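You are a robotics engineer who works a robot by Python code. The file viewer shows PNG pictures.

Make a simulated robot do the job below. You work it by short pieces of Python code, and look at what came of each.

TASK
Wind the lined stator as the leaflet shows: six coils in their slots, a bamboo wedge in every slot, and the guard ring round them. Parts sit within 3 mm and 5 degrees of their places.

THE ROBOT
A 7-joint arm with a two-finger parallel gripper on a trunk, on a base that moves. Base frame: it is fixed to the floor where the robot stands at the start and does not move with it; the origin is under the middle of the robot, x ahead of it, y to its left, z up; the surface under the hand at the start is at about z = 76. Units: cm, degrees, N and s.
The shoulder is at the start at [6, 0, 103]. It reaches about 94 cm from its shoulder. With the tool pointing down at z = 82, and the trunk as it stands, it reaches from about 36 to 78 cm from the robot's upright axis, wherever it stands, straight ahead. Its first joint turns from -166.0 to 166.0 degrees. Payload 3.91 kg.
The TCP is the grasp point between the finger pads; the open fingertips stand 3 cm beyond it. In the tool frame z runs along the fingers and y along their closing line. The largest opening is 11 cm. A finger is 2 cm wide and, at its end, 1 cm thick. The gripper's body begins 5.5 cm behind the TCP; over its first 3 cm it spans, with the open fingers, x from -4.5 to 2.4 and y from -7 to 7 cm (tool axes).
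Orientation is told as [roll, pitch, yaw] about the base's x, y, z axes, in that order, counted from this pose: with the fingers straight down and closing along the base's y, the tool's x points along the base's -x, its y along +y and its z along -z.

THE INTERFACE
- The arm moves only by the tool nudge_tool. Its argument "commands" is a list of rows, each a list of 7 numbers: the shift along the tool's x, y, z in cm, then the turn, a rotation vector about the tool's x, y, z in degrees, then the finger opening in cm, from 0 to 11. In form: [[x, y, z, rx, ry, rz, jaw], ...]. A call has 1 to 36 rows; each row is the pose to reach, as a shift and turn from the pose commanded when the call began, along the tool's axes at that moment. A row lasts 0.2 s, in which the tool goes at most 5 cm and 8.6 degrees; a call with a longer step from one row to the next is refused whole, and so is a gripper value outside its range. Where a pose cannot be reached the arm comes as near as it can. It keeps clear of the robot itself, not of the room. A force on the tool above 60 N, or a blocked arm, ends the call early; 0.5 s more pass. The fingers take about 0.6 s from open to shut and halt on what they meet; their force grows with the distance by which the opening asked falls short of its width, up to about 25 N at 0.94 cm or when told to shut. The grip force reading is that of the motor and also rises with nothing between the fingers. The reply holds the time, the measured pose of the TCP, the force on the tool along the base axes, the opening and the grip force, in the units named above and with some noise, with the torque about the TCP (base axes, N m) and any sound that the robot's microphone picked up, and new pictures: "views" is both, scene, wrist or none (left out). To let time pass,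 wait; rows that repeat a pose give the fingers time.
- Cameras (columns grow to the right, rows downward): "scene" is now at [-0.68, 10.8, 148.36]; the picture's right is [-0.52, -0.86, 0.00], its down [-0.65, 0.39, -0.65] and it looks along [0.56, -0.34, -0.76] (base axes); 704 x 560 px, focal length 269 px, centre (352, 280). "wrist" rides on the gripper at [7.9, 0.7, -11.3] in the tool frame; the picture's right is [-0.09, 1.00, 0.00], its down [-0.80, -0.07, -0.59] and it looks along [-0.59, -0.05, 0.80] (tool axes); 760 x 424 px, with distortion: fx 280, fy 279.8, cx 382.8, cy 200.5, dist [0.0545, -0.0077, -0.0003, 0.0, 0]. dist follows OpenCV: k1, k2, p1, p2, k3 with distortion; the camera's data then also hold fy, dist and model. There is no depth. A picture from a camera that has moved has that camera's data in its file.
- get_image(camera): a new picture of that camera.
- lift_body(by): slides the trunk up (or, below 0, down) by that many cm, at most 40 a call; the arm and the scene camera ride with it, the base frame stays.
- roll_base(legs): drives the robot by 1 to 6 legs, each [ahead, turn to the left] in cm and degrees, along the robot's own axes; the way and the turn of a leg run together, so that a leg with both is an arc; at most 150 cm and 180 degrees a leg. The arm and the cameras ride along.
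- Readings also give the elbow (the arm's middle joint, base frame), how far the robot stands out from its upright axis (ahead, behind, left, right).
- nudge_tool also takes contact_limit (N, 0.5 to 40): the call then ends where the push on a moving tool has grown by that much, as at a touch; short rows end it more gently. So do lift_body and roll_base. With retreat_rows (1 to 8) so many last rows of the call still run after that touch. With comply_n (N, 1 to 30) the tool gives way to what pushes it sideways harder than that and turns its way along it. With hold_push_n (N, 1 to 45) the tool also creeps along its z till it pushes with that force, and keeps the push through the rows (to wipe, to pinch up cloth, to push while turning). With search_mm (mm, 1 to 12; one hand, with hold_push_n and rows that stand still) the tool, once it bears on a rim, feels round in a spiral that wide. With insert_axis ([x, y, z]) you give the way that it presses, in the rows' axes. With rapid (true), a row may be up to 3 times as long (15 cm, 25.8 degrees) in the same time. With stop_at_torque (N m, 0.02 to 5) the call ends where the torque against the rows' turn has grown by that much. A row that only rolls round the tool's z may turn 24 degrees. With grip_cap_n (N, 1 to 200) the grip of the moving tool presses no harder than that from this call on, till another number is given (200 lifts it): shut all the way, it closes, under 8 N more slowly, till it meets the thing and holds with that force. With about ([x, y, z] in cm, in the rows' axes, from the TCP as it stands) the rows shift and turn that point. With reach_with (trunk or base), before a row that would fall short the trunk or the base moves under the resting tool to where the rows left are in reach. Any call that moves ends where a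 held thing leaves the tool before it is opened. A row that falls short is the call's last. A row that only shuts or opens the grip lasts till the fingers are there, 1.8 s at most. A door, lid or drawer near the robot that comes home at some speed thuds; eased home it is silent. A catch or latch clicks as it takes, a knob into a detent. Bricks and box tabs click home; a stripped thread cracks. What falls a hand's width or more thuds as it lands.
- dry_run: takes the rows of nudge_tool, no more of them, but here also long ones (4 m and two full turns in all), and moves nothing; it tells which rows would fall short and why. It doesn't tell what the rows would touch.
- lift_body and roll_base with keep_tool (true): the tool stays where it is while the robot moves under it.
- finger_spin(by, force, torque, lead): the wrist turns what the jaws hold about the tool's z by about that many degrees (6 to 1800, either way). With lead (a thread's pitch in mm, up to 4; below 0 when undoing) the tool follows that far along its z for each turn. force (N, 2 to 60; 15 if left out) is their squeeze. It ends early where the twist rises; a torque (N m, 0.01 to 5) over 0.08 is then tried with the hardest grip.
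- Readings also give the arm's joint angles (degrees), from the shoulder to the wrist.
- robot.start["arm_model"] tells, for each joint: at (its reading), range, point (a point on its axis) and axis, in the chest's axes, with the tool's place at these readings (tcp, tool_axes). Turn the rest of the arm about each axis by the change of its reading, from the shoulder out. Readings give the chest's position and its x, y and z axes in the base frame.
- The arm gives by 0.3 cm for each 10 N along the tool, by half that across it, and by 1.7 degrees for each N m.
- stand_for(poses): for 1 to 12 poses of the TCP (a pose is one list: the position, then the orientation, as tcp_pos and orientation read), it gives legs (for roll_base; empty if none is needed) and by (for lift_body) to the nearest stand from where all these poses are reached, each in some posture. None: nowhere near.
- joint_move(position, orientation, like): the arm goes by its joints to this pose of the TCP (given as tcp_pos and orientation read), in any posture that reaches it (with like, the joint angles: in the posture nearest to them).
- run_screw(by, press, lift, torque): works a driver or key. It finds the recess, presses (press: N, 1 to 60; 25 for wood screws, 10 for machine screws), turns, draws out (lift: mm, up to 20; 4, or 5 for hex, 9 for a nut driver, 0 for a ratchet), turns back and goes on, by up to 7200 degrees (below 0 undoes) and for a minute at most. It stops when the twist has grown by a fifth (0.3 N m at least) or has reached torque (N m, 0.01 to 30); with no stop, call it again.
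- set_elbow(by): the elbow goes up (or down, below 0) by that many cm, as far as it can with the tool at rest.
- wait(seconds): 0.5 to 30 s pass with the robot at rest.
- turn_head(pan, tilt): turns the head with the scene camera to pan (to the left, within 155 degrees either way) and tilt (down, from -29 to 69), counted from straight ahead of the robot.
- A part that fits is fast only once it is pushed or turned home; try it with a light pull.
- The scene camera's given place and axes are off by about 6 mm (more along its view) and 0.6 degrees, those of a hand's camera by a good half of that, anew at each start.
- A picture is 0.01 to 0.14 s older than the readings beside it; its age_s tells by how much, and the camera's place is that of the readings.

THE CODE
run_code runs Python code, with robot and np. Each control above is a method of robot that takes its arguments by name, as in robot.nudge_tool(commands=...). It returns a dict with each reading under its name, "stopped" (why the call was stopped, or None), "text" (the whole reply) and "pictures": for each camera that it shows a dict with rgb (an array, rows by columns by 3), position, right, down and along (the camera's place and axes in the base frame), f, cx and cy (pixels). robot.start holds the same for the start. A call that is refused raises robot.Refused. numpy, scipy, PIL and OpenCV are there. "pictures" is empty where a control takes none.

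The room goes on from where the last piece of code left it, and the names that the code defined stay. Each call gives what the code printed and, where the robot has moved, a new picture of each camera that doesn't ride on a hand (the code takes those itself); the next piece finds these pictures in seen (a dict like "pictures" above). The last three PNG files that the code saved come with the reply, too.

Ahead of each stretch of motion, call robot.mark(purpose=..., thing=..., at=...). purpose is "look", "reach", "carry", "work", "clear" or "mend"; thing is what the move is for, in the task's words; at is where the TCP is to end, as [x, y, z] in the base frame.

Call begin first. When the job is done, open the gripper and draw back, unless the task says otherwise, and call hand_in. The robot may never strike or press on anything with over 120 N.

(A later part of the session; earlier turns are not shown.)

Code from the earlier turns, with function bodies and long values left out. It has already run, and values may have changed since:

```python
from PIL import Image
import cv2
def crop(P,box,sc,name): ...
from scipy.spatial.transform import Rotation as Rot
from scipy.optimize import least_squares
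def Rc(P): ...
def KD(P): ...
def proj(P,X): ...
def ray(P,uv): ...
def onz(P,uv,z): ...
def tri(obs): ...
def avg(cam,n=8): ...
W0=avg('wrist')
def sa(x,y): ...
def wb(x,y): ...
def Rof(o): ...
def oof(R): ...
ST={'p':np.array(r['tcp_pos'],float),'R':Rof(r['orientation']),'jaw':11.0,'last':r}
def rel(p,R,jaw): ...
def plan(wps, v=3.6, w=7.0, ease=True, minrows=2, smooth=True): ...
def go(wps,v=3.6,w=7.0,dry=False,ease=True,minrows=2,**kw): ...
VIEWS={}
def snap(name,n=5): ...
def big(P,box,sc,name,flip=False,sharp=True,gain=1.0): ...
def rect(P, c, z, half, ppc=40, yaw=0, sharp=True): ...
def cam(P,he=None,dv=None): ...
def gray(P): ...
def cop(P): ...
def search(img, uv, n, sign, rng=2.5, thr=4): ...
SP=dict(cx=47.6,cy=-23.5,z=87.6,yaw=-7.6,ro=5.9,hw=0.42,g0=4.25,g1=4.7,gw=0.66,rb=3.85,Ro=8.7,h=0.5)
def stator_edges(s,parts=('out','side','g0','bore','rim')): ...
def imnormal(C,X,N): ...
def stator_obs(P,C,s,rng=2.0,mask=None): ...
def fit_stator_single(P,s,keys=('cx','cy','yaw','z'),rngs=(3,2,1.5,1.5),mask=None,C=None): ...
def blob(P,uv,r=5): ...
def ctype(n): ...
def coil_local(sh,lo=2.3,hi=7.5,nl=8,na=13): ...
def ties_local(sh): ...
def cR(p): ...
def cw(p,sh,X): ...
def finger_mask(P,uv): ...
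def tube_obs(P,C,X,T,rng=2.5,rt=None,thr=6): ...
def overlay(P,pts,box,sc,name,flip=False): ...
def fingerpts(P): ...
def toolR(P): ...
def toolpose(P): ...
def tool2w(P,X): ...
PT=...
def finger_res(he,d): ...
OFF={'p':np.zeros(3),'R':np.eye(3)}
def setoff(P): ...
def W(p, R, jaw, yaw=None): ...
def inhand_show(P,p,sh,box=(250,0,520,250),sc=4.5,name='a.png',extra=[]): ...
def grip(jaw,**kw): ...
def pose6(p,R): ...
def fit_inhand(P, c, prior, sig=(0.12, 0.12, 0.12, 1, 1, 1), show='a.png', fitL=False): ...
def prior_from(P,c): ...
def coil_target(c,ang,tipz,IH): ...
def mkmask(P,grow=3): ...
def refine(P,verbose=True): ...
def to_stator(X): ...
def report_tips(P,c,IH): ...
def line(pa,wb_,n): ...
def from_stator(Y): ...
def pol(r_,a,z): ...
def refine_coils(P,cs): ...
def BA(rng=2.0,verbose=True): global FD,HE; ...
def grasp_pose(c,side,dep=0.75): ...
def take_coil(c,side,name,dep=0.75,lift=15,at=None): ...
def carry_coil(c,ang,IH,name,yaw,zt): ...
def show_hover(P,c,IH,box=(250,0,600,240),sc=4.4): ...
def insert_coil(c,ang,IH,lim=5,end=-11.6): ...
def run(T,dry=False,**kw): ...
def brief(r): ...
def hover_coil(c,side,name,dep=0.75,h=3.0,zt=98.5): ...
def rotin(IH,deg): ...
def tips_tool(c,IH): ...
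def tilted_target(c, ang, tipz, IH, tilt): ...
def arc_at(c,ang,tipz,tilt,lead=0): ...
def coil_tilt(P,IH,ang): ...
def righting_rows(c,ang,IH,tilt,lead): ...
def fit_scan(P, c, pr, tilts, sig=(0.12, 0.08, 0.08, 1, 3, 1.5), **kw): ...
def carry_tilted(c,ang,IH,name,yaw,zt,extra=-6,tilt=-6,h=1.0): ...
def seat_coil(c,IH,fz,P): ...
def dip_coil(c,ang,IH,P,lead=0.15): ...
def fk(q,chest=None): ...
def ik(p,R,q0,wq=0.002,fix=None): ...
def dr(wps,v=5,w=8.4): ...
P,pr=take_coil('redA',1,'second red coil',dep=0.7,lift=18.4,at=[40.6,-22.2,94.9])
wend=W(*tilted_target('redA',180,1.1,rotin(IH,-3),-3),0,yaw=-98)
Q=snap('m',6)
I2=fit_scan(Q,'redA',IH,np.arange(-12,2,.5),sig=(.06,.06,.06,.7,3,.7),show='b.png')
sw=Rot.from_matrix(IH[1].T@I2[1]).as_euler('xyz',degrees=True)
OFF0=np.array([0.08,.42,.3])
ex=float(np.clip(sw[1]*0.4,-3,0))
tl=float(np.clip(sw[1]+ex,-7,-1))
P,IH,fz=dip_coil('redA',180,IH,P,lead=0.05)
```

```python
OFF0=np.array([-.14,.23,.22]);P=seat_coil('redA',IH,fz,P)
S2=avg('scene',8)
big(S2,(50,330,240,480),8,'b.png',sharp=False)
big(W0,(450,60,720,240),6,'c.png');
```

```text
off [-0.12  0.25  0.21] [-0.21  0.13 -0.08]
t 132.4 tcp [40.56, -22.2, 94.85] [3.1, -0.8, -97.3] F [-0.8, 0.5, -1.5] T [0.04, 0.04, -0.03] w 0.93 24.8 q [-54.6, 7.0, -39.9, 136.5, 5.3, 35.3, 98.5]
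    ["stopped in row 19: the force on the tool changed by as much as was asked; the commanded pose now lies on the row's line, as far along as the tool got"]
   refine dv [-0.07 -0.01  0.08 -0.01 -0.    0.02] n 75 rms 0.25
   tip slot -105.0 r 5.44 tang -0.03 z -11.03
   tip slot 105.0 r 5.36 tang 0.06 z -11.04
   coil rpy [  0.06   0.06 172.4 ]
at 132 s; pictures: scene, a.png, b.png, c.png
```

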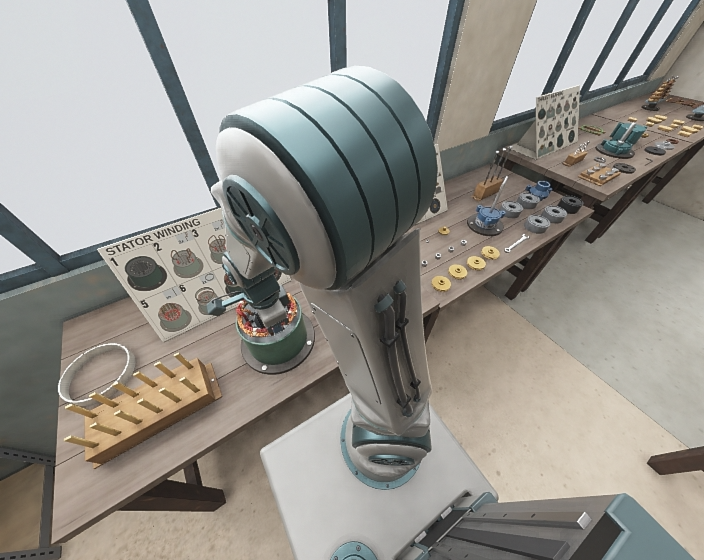

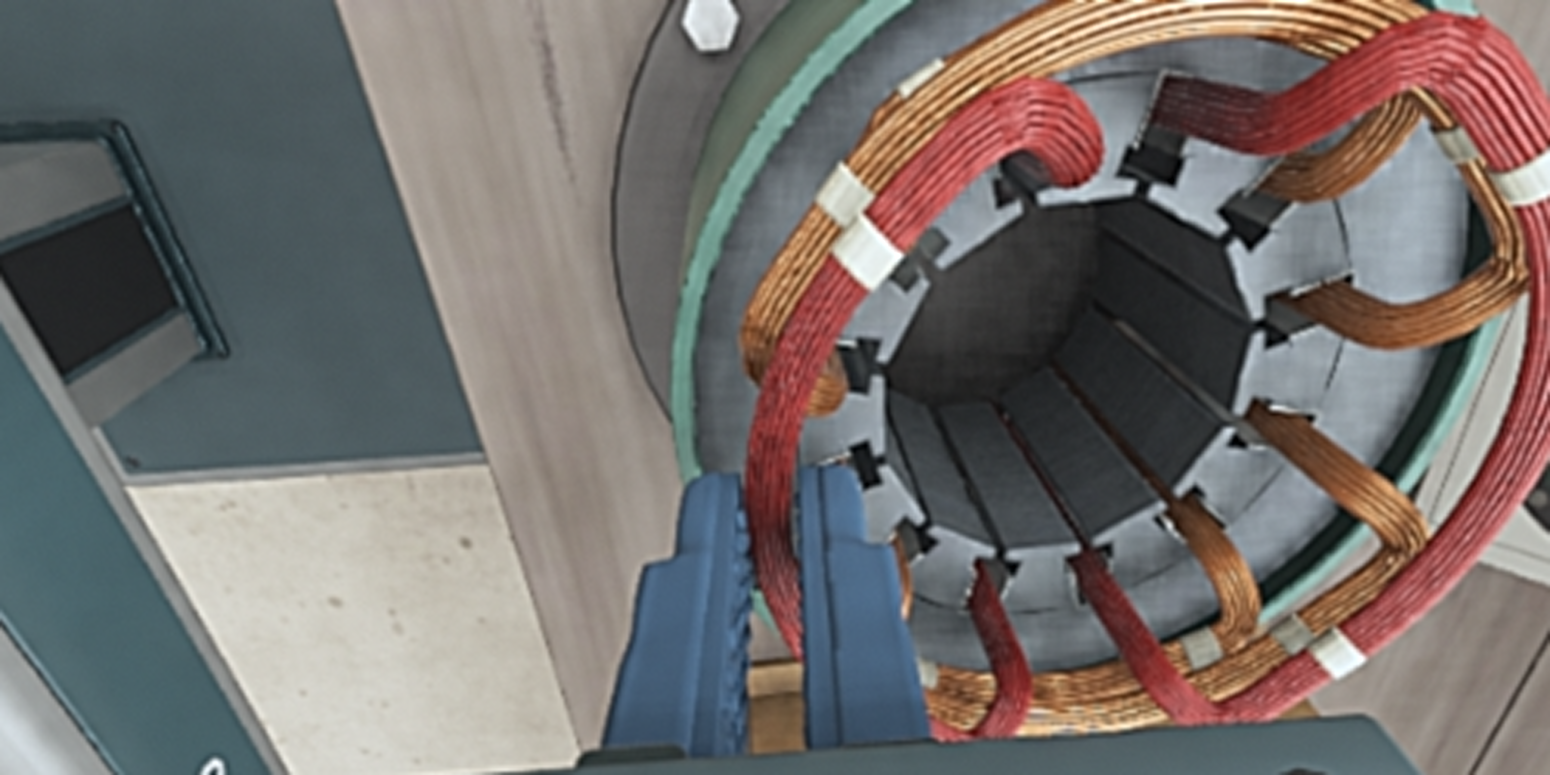

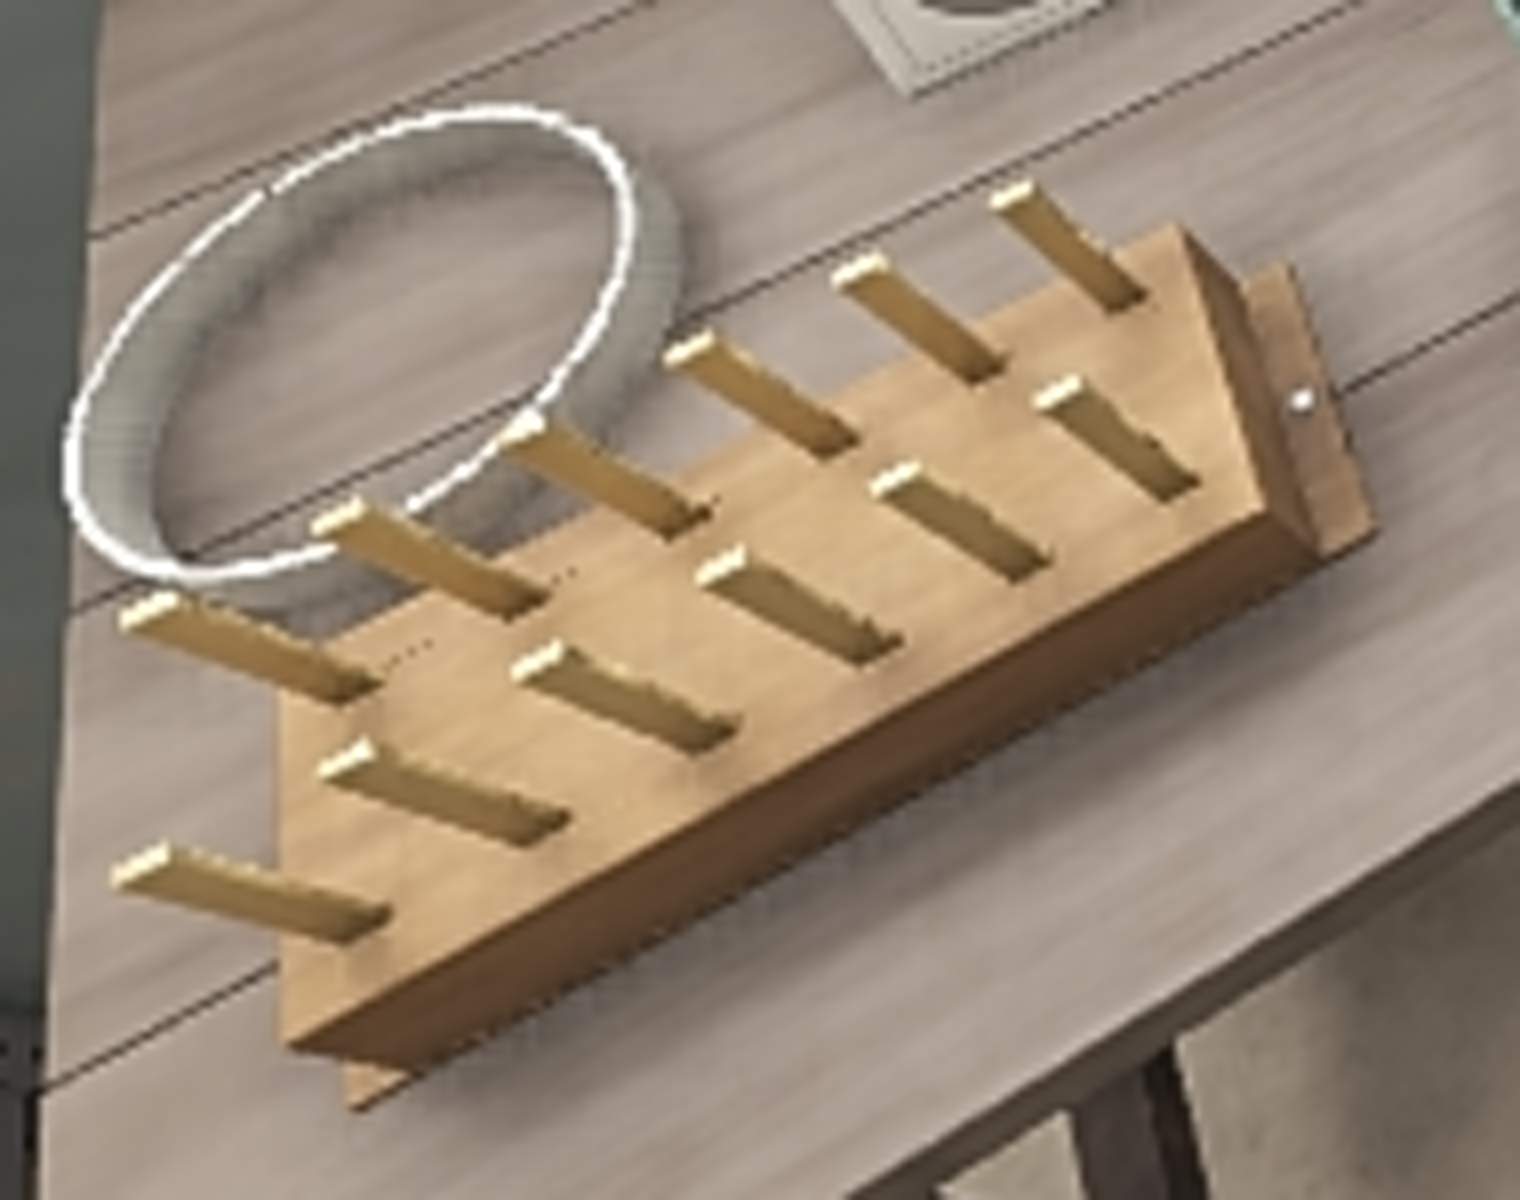

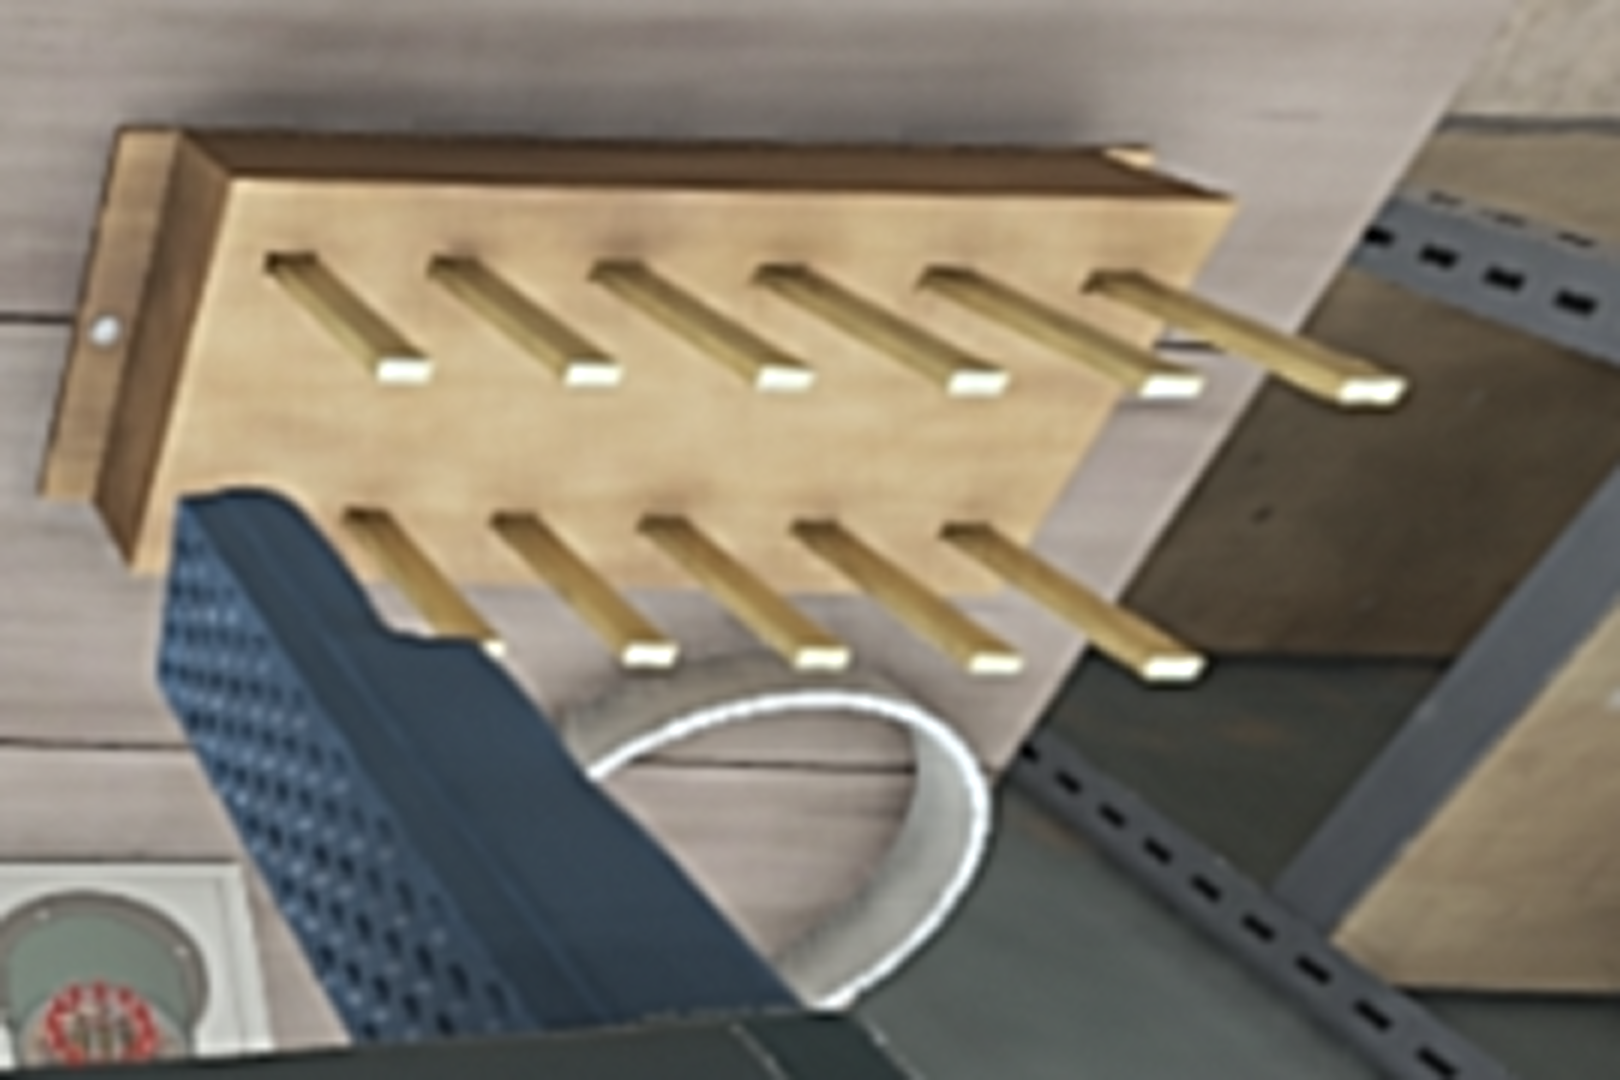

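```python
tops0=np.array([(404,370),(594,374),(785,377),(977,381),(1170,385),(1370,390),(650,655),(821,657),(994,662),(1172,665)])/6-.5+[450,60]
print(onz(cam(W0),tops0,88.6))
robot.mark(purpose='clear',thing='second red coil',at=(ST['p']+[0,0,5]).tolist())
grip(2.2)
OFF0=np.array([-.12,.25,.2]);OFF['p']=OFF0.copy();OFF['R']=np.eye(3)
w0=onz(cam(W0),tops0[0],88.6)[0]
robot.mark(purpose='reach',thing='bamboo wedge 1',at=(w0+[0,0,2.25]).tolist())
wp=[(ST['p']+[0,0,4.5],ST['o'].copy(),2.2),W(w0+[0,-1,10],Rof([0,0,-12]),2.2),W(w0+[0,0,6.5],Rof([0,0,-7.6]),2.2)]
go(wp);P=snap('w1',8);setoff(P);big(P,(250,0,760,250),3.2,'a.png');
```

```text
[[44.84  0.29 88.6 ]
 [45.4   4.55 88.6 ]
 [45.94  8.78 88.6 ]
 [46.5  13.   88.6 ]
 [47.07 17.2  88.6 ]
 [47.68 21.52 88.6 ]
 [53.07  7.84 88.6 ]
 [53.57 12.03 88.6 ]
 [54.15 16.25 88.6 ]
 [54.69 20.53 88.6 ]]
t 133.1 tcp [40.56, -22.19, 94.86] [3.1, -0.8, -97.3] F [0.2, -0.7, 0.6] T [0.01, 0.02, 0.01] w 2.18 0.0 q [-54.6, 7.1, -39.9, 136.4, 5.3, 35.4, 98.5]
    ['mean force: [0.08, -0.1, -0.67]']
    err [-0.04  0.28  0.26]
t 136.9 tcp [45.09, 0.35, 95.14] [-0.3, 0.4, -7.5] F [-0.8, 0.6, -0.9] T [0.03, 0.03, 0.01] w 2.18 0.1 q [-57.2, 22.5, -15.3, 111.8, 8.0, 47.2, 35.3]
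    err [0.13 0.31 0.24]
   off [-0.08  0.41  0.15] [-0.27  0.33  0.09]
at 137 s; pictures: scene, a.png
```

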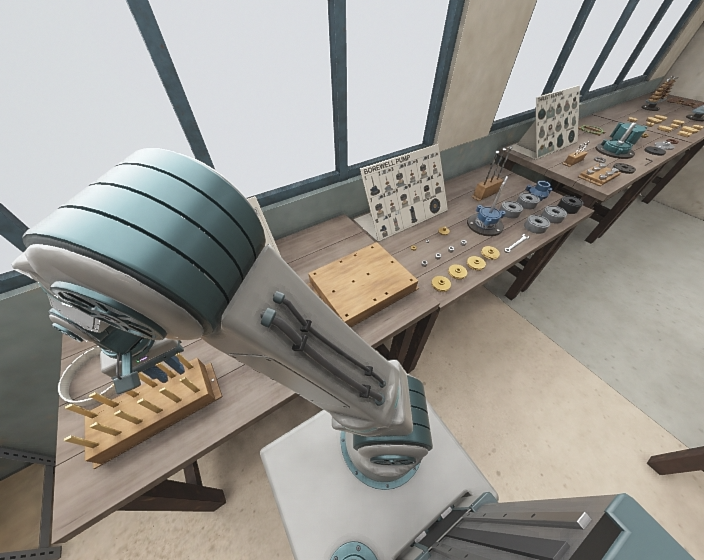

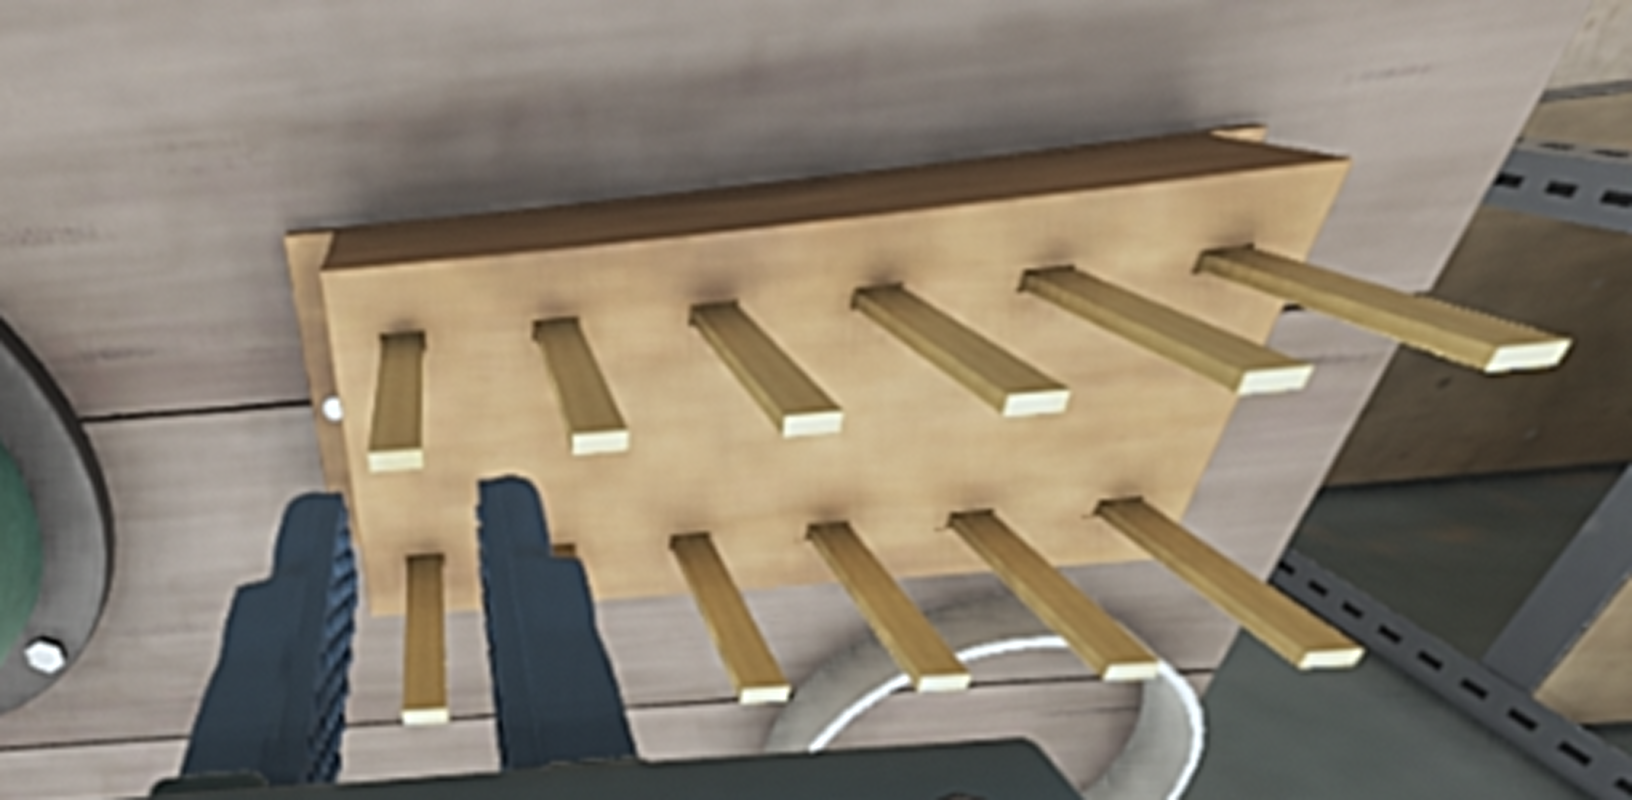

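```python
Pw=P
def topblob(P,uv,rx=12,ry=6):
    a=P['f32'];x,y=int(round(uv[0])),int(round(uv[1]));sub=a[y-ry:y+ry+1,x-rx:x+rx+1,1];m=sub.max()
    w=np.clip(sub-(m-22),0,12);yy,xx=np.mgrid[y-ry:y+ry+1,x-rx:x+rx+1];return np.array([(w*xx).sum(),(w*yy).sum()])/w.sum()
t1={0:(396,459),1:(600,440),2:(812,422),3:(1036,401),4:(1275,378),5:(1528,354),6:(425,715),8:(765,693),9:(942,682),10:(1130,669),11:(1331,657)}
t0=dict(zip([0,1,2,3,4,5,8,9,10,11],tops0));WT={}
for k in t0:
    X,e=tri([(cam(W0),t0[k]),(cam(Pw),np.array(t1[k])/3.2-.5+[250,0])]);WT[k]=X;print(k,X,np.round(e,2))
zt_=np.mean([v[2] for v in WT.values()]);print(zt_)
for k in t1: print(k,onz(cam(Pw),np.array(t1[k])/3.2-.5+[250,0],zt_))
h0=np.array([(290,263),(454,266),(617,269),(780,272),(947,276),(1112,280)])/6-.5+[450,60];h1=np.array([(403,342),(557,329),(714,312),(877,296),(1047,278),(1225,258)])/3.2-.5+[250,0]
for a,b in zip(h0,h1):print('hole',*tri([(cam(W0),a),(cam(Pw),b)]))
c=onz(cam(Pw),np.array([(571,433),(627,428),(628,448),(573,453)])/3.2-.5+[250,0],zt_);print(np.linalg.norm(c-np.roll(c,1,0),axis=1))
big(Pw,(350,90,470,160),12,'a.png',sharp=False);
```

```text
0 [44.63  0.07 89.1 ] [0.04 0.08]
1 [45.14  4.23 89.15] [0.14 0.28]
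2 [45.65  8.35 89.24] [0.02 0.05]
3 [46.2  12.47 89.27] [0.02 0.04]
4 [46.81 16.7  89.16] [0.06 0.15]
5 [47.5  21.09 88.98] [0.33 0.8 ]
8 [52.73  7.49 89.1 ] [0.19 0.36]
9 [53.14 11.52 89.24] [0.07 0.13]
10 [53.79 15.77 89.11] [0.17 0.35]
11 [54.24 19.86 89.25] [0.15 0.32]
89.16080598747665
0 [[44.59  0.07 89.16]]
1 [[45.12  4.23 89.16]]
2 [[45.7   8.37 89.16]]
3 [[46.26 12.53 89.16]]
4 [[46.82 16.71 89.16]]
5 [[47.39 20.86 89.16]]
6 [[51.5  -0.88 89.16]]
8 [[52.64  7.45 89.16]]
9 [[53.2  11.56 89.16]]
10 [[53.73 15.71 89.16]]
11 [[54.32 19.93 89.16]]
hole [44.61  0.06 81.46] [0.04485255557982827, 0.07873271232674359]
hole [45.14  4.23 81.58] [0.2521744951766137, 0.44617876181743676]
hole [45.64  8.35 81.64] [0.17984193751394, 0.32230162682450403]
hole [46.21 12.5  81.61] [0.2975735188281181, 0.5418444453831754]
hole [46.66 16.45 81.95] [0.24529252828501374, 0.45853619699077736]
hole [47.21 20.53 81.96] [0.13585321022736588, 0.25963241780259444]
[0.44 1.12 0.44 1.12]
at 137 s; pictures: a.png
```

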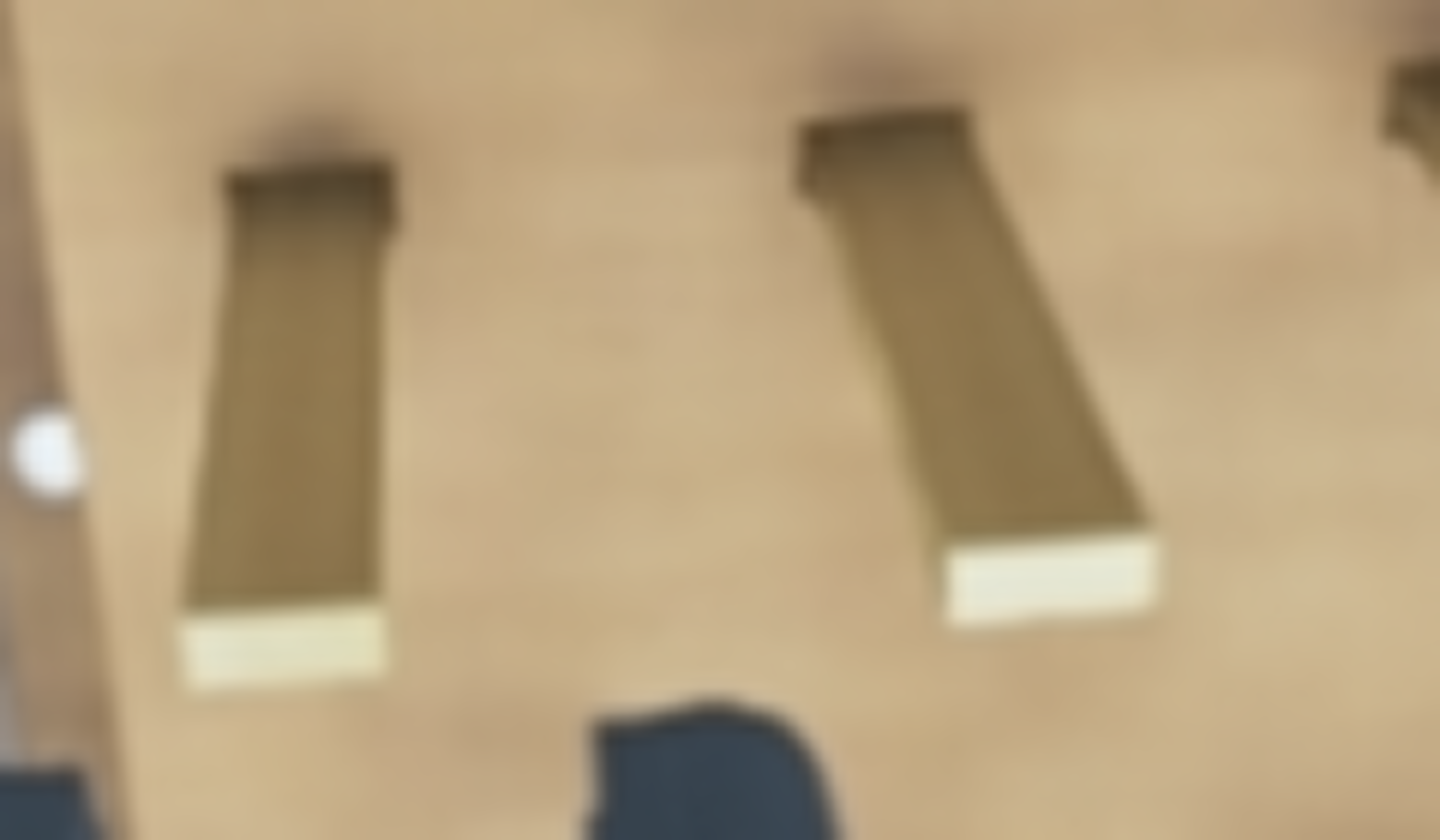

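```python
def slotview(P,a,ppc=150,r0=3.6,r1=5.4,ht=1.0,z=0):
    rr=np.arange(r1,r0,-1/ppc);tt=np.arange(ht,-ht,-1/ppc);A,B=np.meshgrid(rr,tt,indexing='ij');c,s=np.cos(np.radians(a)),np.sin(np.radians(a))
    X=from_stator(np.c_[(A*c-B*s).ravel(),(A*s+B*c).ravel(),np.full(A.size,z)]);uv=proj(cam(P),X).astype(np.float32).reshape(*A.shape,2)
    return cv2.remap(P['f32'],uv[...,0],uv[...,1],cv2.INTER_CUBIC),rr,tt
ims=[];prof=[]
for v,As in(('W10',(165,195,225,255,105)),('ismB',(165,195,105,75,135))):
    row=[]
    for a in As:
        im,rr,tt=slotview(VIEWS[v],a);g=im.mean(2)
        pr_=g[:,(abs(tt)>.47)&(abs(tt)<.54)].mean(1);d=np.gradient(pr_);m1=(rr>4.55)&(rr<5.0);m0=(rr>4.1)&(rr<4.45)
        pt=g[(rr>4.42)&(rr<4.6)].mean(0);e=np.gradient(pt)
        print(v,a,'g0 %.3f g1 %.3f'%(rr[m0][d[m0].argmax()],rr[m1][d[m1].argmin()]),'gw %.3f %.3f'%(tt[tt>.4][e[tt>.4].argmin()],tt[tt<-.4][e[tt<-.4].argmax()]))
        row.append(np.clip(im*1.4,0,255).astype(np.uint8))
    ims.append(np.hstack(row))
Image.fromarray(np.vstack(ims)).save('a.png')
```

```text
W10 165 g0 4.220 g1 4.733 gw 0.567 -0.600
W10 195 g0 4.240 g1 4.720 gw 0.560 -0.613
W10 225 g0 4.227 g1 4.747 gw 0.553 -0.613
W10 255 g0 4.200 g1 4.707 gw 0.573 -0.613
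W10 105 g0 4.253 g1 4.720 gw 0.593 -0.587
ismB 165 g0 4.233 g1 4.733 gw 0.613 -0.573
ismB 195 g0 4.247 g1 4.713 gw 0.607 -0.587
ismB 105 g0 4.227 g1 4.720 gw 0.613 -0.580
ismB 75 g0 4.240 g1 4.733 gw 0.607 -0.580
ismB 135 g0 4.233 g1 4.727 gw 0.613 -0.573
at 137 s; pictures: a.png
```

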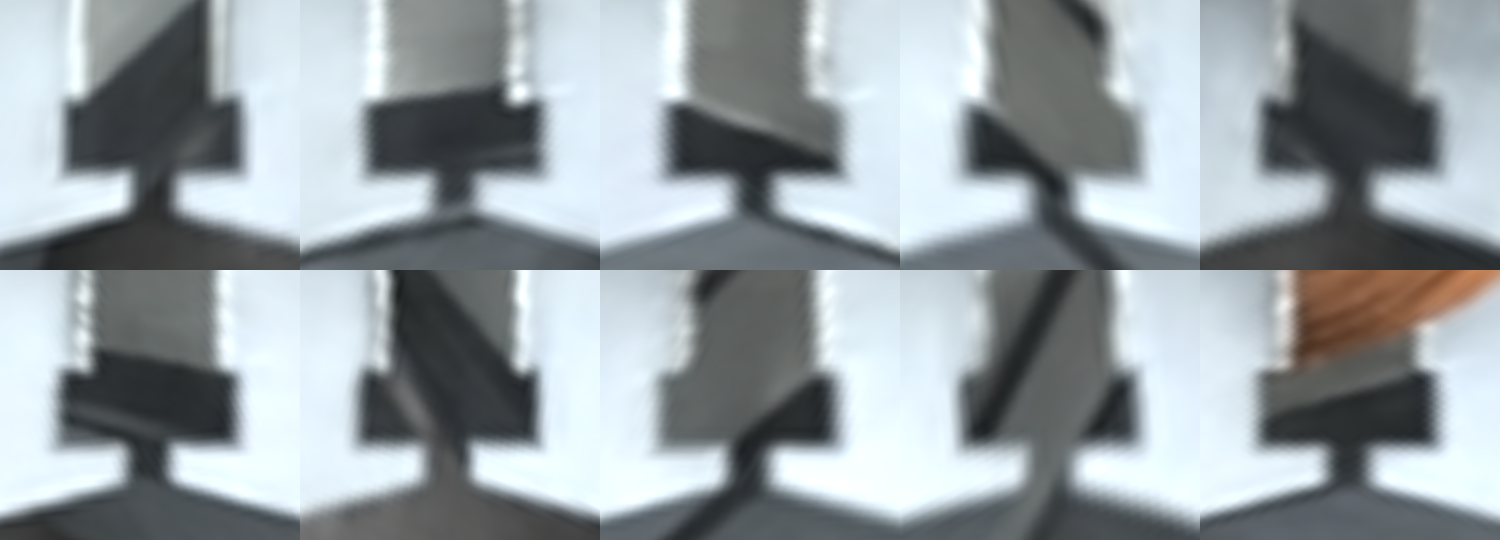

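```python
ZT=89.12;RG=4.48
ey=np.array([np.sin(np.radians(7.63)),np.cos(np.radians(7.63)),0]);ex_=np.array([ey[1],-ey[0],0])
WP={k:np.array([44.59,0.06,ZT])+4.2*(k%6)*ey+7.0*(k//6)*ex_ for k in range(12)}
print([ (WP[k]-onz(cam(Pw),np.array(t1[k])/3.2-.5+[250,0],ZT)[0]).round(2).tolist() for k in t1])
DEP=0.9
def wedge_grasp(k,xoff):
    R=Rof([0,0,-7.63]);return WP[k]-R@[xoff,0,3-DEP],R
def take_wedge(k,xoff,at,lift=18.0):
    gp,gR=wedge_grasp(k,xoff)
    T=plan([W(gp,gR,2.0)],v=1.6);run(np.r_[T,[np.r_[T[-1][:6],0]]])
    G=snap('g%d'%k,3)
    robot.mark(purpose='carry',thing='bamboo wedge %d'%(k+1),at=at)
    go([(ST['p']+[0,0,lift],ST['o'],0)],v=3.0)
    return G,snap('lw%d'%k,10)
def slot_xy(a): return from_stator(pol(RG,np.array([float(a)]),0))[0]
G,P=take_wedge(0,-0.3,(slot_xy(15)+[0,0,4.6]).tolist(),lift=14)
big(P,(320,50,440,200),9,'a.png',sharp=False);big(G,(320,50,440,200),6,'b.png');
```

```text
[[-0.02, -0.01, 0.0], [0.01, -0.01, 0.0], [-0.01, -0.0, 0.0], [-0.01, -0.01, 0.0], [-0.02, -0.03, 0.0], [-0.04, -0.03, 0.0], [-0.0, 0.01, 0.0], [-0.03, -0.01, 0.0], [-0.04, 0.04, 0.0], [-0.01, 0.04, 0.0], [-0.04, -0.02, 0.0]]
t 138.6 tcp [44.42, -0.04, 91.37] [0.4, -0.1, -7.4] F [0.2, 0.0, 0.1] T [0.03, -0.01, -0.04] w 1.0 24.8 q [-56.1, 25.1, -14.1, 115.3, 9.6, 40.3, 33.9]
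    err [0.05 0.27 0.3 ]
t 140.4 tcp [44.47, 0.18, 105.48] [0.4, -0.1, -7.3] F [0.1, -0.2, -0.6] T [-0.01, -0.01, 0.01] w 1.0 25.0 q [-57.7, 13.3, -15.3, 105.7, 4.2, 61.3, 38.7]
    err [0.1  0.49 0.41]
at 140 s; pictures: scene, a.png, b.png
```

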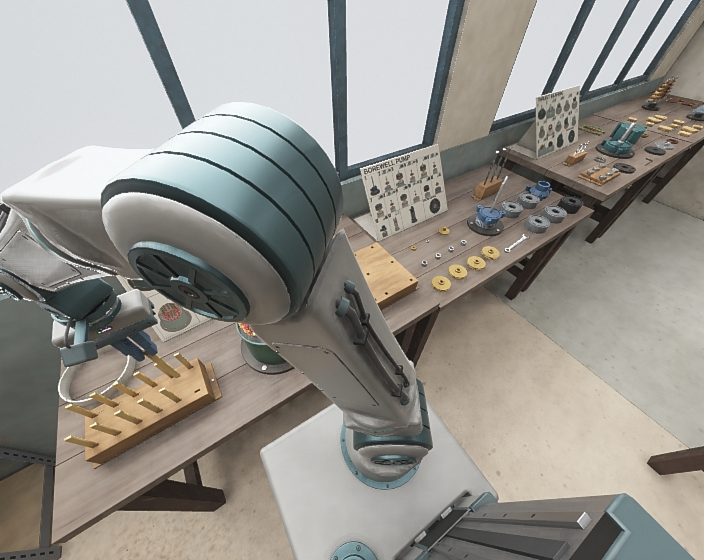

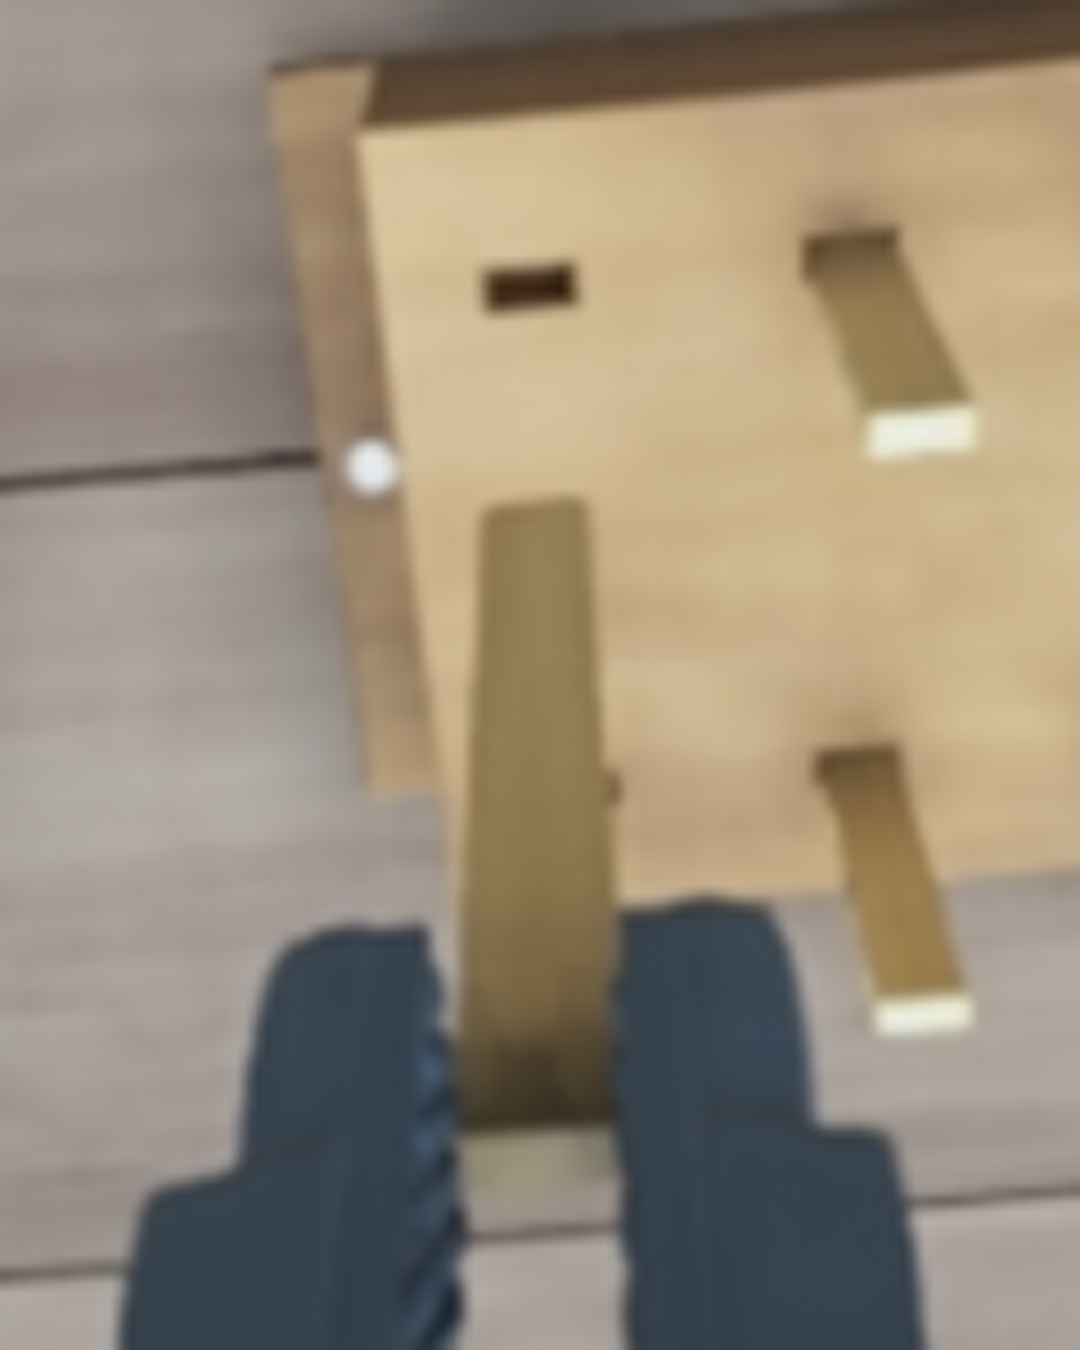

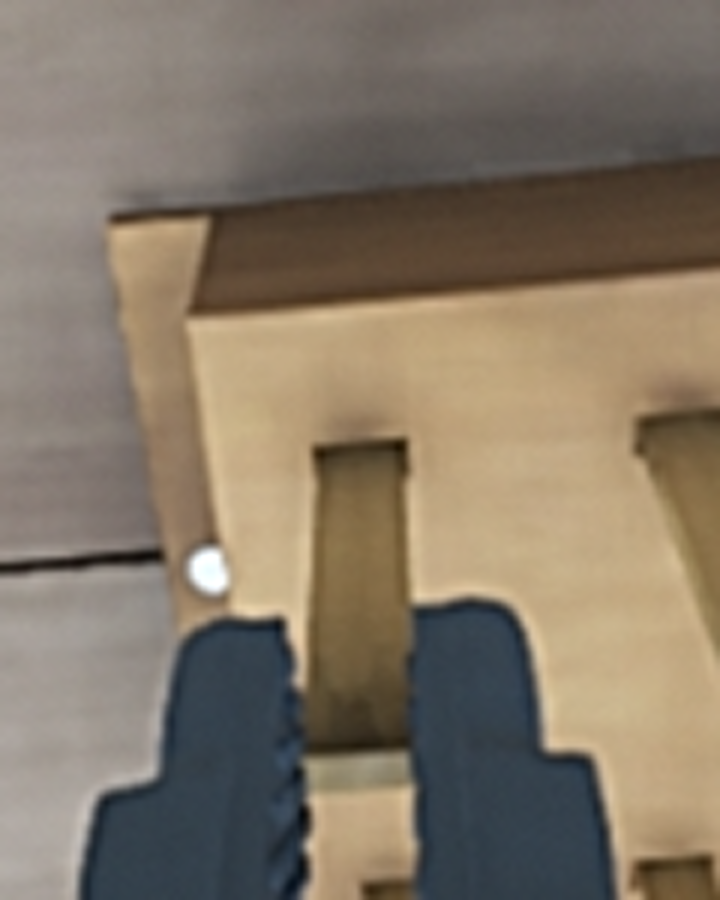

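```python
WW,WTH,WL=1.08,0.40,12.55
def yel(P):
    if 'yel' not in P:
        a=P['f32'];P['yel']=300*((a[...,0]+a[...,1])/2-a[...,2])/(a.sum(2)+40)
    return P['yel']
def wedge_pts(x,z0,L,s,v,face=1):
    # x=(x0,y0,xt,yt); s along 0..1, v across -1..1, on the near face
    s=np.asarray(s,float);v=np.asarray(v,float)
    return np.c_[x[0]+(x[2]-x[0])*s+face*WTH/2,x[1]+(x[3]-x[1])*s+v*WW/2,z0+L*s]
def fit_wedge(P,x,z0,L=None,img=None,sgn=1,smax=0.96,tip=True,top=True,show=None,rngs=(4,2,1.5),verbose=True):
    L=WL if L is None else L;C=cam(PT);x=np.array(x,float);x_in=x.copy();img=gray(P) if img is None else img
    ss=np.linspace(0.3,smax,14);vv=np.linspace(-.55,.55,5)
    S_=np.r_[ss,ss,np.ones(5),np.zeros(5)];V_=np.r_[-np.ones(14),np.ones(14),vv,vv]
    for rng in rngs:
        X=wedge_pts(x,z0,L,S_,V_);uv=proj(C,X)
        tan=np.where((np.arange(38)<28)[:,None],proj(C,wedge_pts(x,z0,L,S_+.01,V_))-uv,proj(C,wedge_pts(x,z0,L,S_,V_+.01))-uv);tan/=np.linalg.norm(tan,axis=1)[:,None]
        n=np.c_[-tan[:,1],tan[:,0]];cen=proj(C,wedge_pts(x,z0,L,np.r_[ss,ss,np.ones(10)*.5],np.zeros(38)));n*=np.sign(((uv-cen)*n).sum(1))[:,None]
        off,g,ok=search(img,uv,n,np.ones(38)*sgn,rng,5);o2,g2,k2=search(gray(P),uv[33:],n[33:],np.ones(5),rng+2,5);off[33:]=o2;ok[33:]=k2
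        if not tip: ok[28:33]=False
        if not top: ok[33:]=False
        q=uv+n*off[:,None];pair=ok[:14]&ok[14:28]&(np.abs(off[:14]+off[14:28])<1.3);ok[:14]=pair;ok[14:28]=pair
        f=lambda y:np.r_[(((proj(C,wedge_pts(y,z0,L,S_,V_))-q)*n).sum(1))[ok]/0.3,y[1]/0.05,(y[0]-x_in[0])/.5,(y[2]-x_in[2])/1.,(y[3]-x_in[3])/1.]
        o=least_squares(f,x,loss='soft_l1');x=o.x
    e=((proj(C,wedge_pts(x,z0,L,S_,V_))-q)*n).sum(1)
    if verbose: print('   wedge x0,y0,xt,yt',x.round(3).tolist(),'z0 %.2f'%z0,'pairs',int(pair.sum()),'tip',int(ok[28:33].sum()),'top',int(ok[33:].sum()),'width res %.2f'%(np.mean((e[:14]+e[14:28])[pair]) if pair.any() else 9),'tip e',e[28:33].round(1))
    if show: overlay(P,[(proj(C,wedge_pts(x,z0,L,S_,V_)),(0,0,255)),(q[ok],(0,255,0))],(320,70,440,190),8,show)
    return x
def top_in_tool(G,k):
    p,R=toolpose(G);return R.T@(WP[k]-p),R.T@np.array([0,0,-1.])
t,d=top_in_tool(G,0);print(t,d*12.55)
xg=fit_wedge(G,[t[0],0,t[0],0],t[2],smax=0.55,tip=False)
for L in(12.0,12.3,12.55,12.8,13.0): print(L);x=fit_wedge(P,[t[0],0,t[0],0],t[2],L=L,show='a.png' if L==12.55 else None)
print('hole',onz(cam(P),np.array([530,287])/9-.5+[320,50],81.55), 'top world',tool2w(G,[xg[0],xg[1],t[2]]))
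```

```text
[-0.2  -0.01  2.21] [ 0.02 -0.08 12.55]
   wedge x0,y0,xt,yt [-0.291, -0.05, 0.907, 0.211] z0 2.21 pairs 13 tip 0 top 5 width res -0.04 tip e [   14.5     9.  81115.      7.  78499.1]
12.0
   wedge x0,y0,xt,yt [-0.293, 0.014, -0.167, -0.068] z0 2.21 pairs 13 tip 5 top 5 width res -0.13 tip e [ 0.1  0.1  0.1 -0.1 -0.1]
12.3
   wedge x0,y0,xt,yt [-0.293, 0.013, -0.259, -0.078] z0 2.21 pairs 13 tip 5 top 5 width res -0.23 tip e [ 0.1  0.1  0.1 -0.1 -0.1]
12.55
   wedge x0,y0,xt,yt [-0.293, 0.013, -0.336, -0.086] z0 2.21 pairs 13 tip 5 top 5 width res -0.30 tip e [ 0.1  0.1  0.1 -0.1 -0.1]
12.8
   wedge x0,y0,xt,yt [-0.293, 0.013, -0.413, -0.095] z0 2.21 pairs 13 tip 5 top 5 width res -0.38 tip e [ 0.1  0.1  0.1 -0.1 -0.1]
13.0
   wedge x0,y0,xt,yt [-0.293, 0.013, -0.475, -0.102] z0 2.21 pairs 13 tip 5 top 5 width res -0.44 tip e [ 0.1  0.1  0.1 -0.  -0.1]
hole [[44.55  0.01 81.55]] top world [[44.67  0.01 89.12]]
at 140 s; pictures: a.png
```

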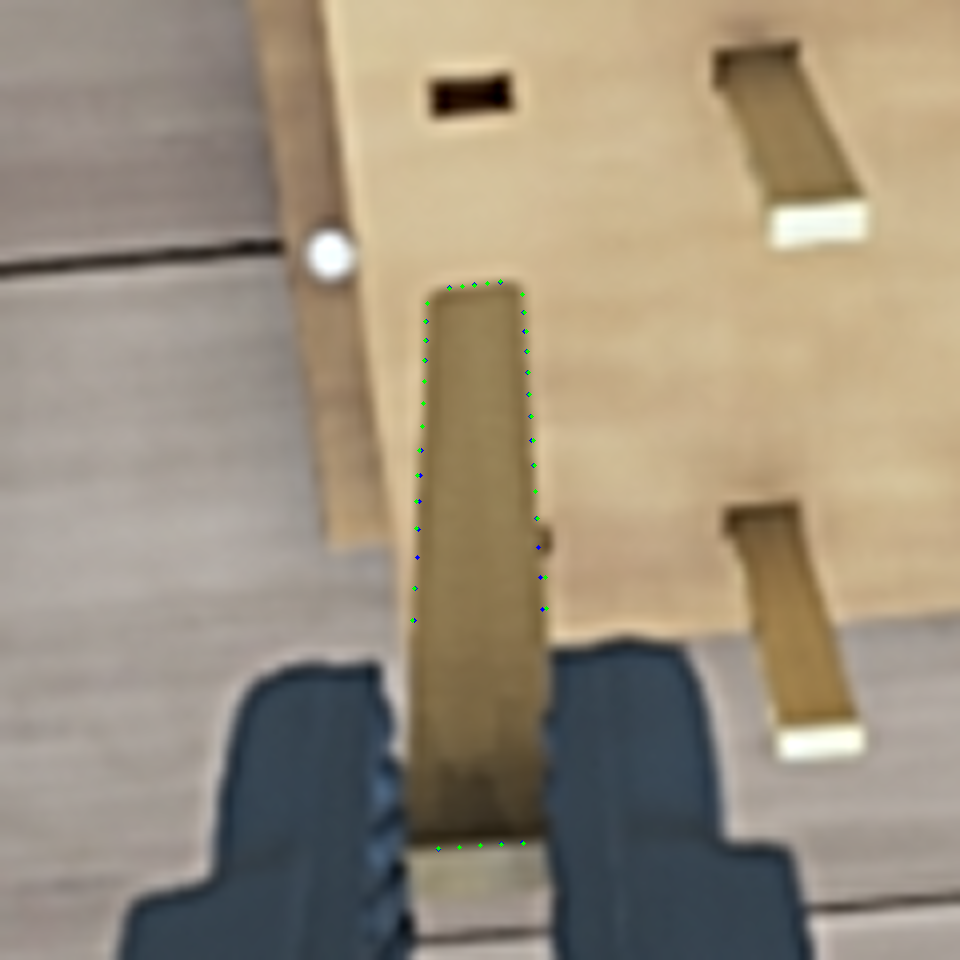

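```python
WL=12.35
x=fit_wedge(P,x,t[2]);WH=dict(x=x,z0=t[2])
def wyaw(a):
    a=(a+180)%360-180
    return (a if abs(a)<=90 else a-180*np.sign(a))+SP['yaw']
def wedge_target(a,z,WH,rayf=1.0,dr=0,dt=0):
    x,z0=WH['x'],WH['z0'];tip=np.array([x[2],x[3],z0+WL]);ax=np.array([x[2]-x[0],x[3]-x[1],WL]);ax/=np.linalg.norm(ax)
    R=Rof([0,0,wyaw(a)])@Rot.align_vectors([[0,0,1.]],[ax])[0].as_matrix()
    d=R@(tip-cam(PT)['position']);c,s=np.cos(np.radians(a)),np.sin(np.radians(a))
    g=from_stator([(RG+dr)*c-dt*s,(RG+dr)*s+dt*c,z])[0];g[:2]+=rayf*z*d[:2]/d[2]
    return g-R@tip,R
def wedge_report(P,a,WH):
    x,z0=WH['x'],WH['z0'];tip=to_stator(tool2w(P,[x[2],x[3],z0+WL]))[0];top=to_stator(tool2w(P,[x[0],x[1],z0]))[0];c=to_stator(cam(P)['position'])[0]
    hit=tip+(tip-c)*(-tip[2])/(tip[2]-c[2]);e=np.array([np.cos(np.radians(a)),np.sin(np.radians(a)),0]);t=np.array([-e[1],e[0],0])
    print('   tip dr %.3f dt %.3f z %.2f | along ray dr %.3f dt %.3f | top dr %.2f dt %.2f z %.2f | yaw err %.2f'%(tip@e-RG,tip@t,tip[2],hit@e-RG,hit@t,top@e-RG,top@t,top[2],(oof(toolpose(P)[1])[2]-wyaw(a)+180)%360-180))
    return np.array([hit@e-RG,hit@t,tip[2]])
def show_wedge(P,a,WH,name='a.png',box=(335,60,425,150),sc=11):
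    c,s=np.cos(np.radians(a)),np.sin(np.radians(a));g=np.array([(r_,t_) for r_ in(4.23,4.73) for t_ in np.linspace(-.6,.6,7)])
    Gp=proj(cam(P),from_stator(np.c_[g[:,0]*c-g[:,1]*s,g[:,0]*s+g[:,1]*c,0*g[:,0]]))
    S_=np.r_[np.linspace(.4,1,10),np.linspace(.4,1,10),np.ones(5)];V_=np.r_[-np.ones(10),np.ones(10),np.linspace(-1,1,5)]
    overlay(P,[(Gp,(255,0,0)),(proj(cam(P),stator_edges(SP)[0]),(0,255,255)),(proj(cam(PT),wedge_pts(WH['x'],WH['z0'],WL,S_,V_)),(0,0,255))],box,sc,name)
ZC=109.4
def carry_wedge(a,WH,h=0.6):
    OFF['p']=OFF0.copy();OFF['R']=OFFR0.copy();yw=wyaw(a)
    w=W(*wedge_target(a,h,WH),0,yaw=yw);wi=W(*wedge_target(a,2.4,WH,0,dr=-0.75),0,yaw=yw);wt=W(*wedge_target(a,6.3,WH,0,dr=-1.6),0,yaw=yw)
    p0=ST['p'].copy();o0=ST['o'].copy();wps=[]
    if p0[2]<wt[0][2]-0.5: wps.append(([*(p0[:2]+0.25*(wt[0][:2]-p0[:2])),wt[0][2]],o0+0.25*(wt[1]-o0),0))
    go(wps+[wt,wi,w]);P=snap('cw%d'%a,8);refine(P);e=wedge_report(P,a,WH);setoff(P);return P,e
OFF0=np.array([-.1,.33,.2]);OFFR0=np.eye(3)
P,e=carry_wedge(15,WH);show_wedge(P,15,WH,box=(290,20,470,170),sc=8)
```

```text
wedge x0,y0,xt,yt [-0.293, 0.013, -0.274, -0.08] z0 2.21 pairs 13 tip 5 top 5 width res -0.24 tip e [ 0.1  0.1  0.1 -0.1 -0.1]
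t 142.9 tcp [51.15, -22.39, 103.51] [0.1, 0.2, 7.4] F [0.0, -0.4, 0.0] T [-0.04, -0.01, -0.02] w 1.0 25.2 q [-34.2, 13.5, -23.5, 109.7, 6.4, 58.3, -9.0]
    err [0.04 0.48 0.34]
   refine dv [-0.07  0.01 -0.02 -0.    0.01  0.03] n 63 rms 0.18
   tip dr -0.220 dt 0.074 z 0.67 | along ray dr -0.006 dt 0.052 | top dr -0.17 dt 0.13 z 13.03 | yaw err -0.03
   off [-0.08  0.46  0.28] [-0.29  0.2  -0.03]
at 143 s; pictures: scene, a.png
```

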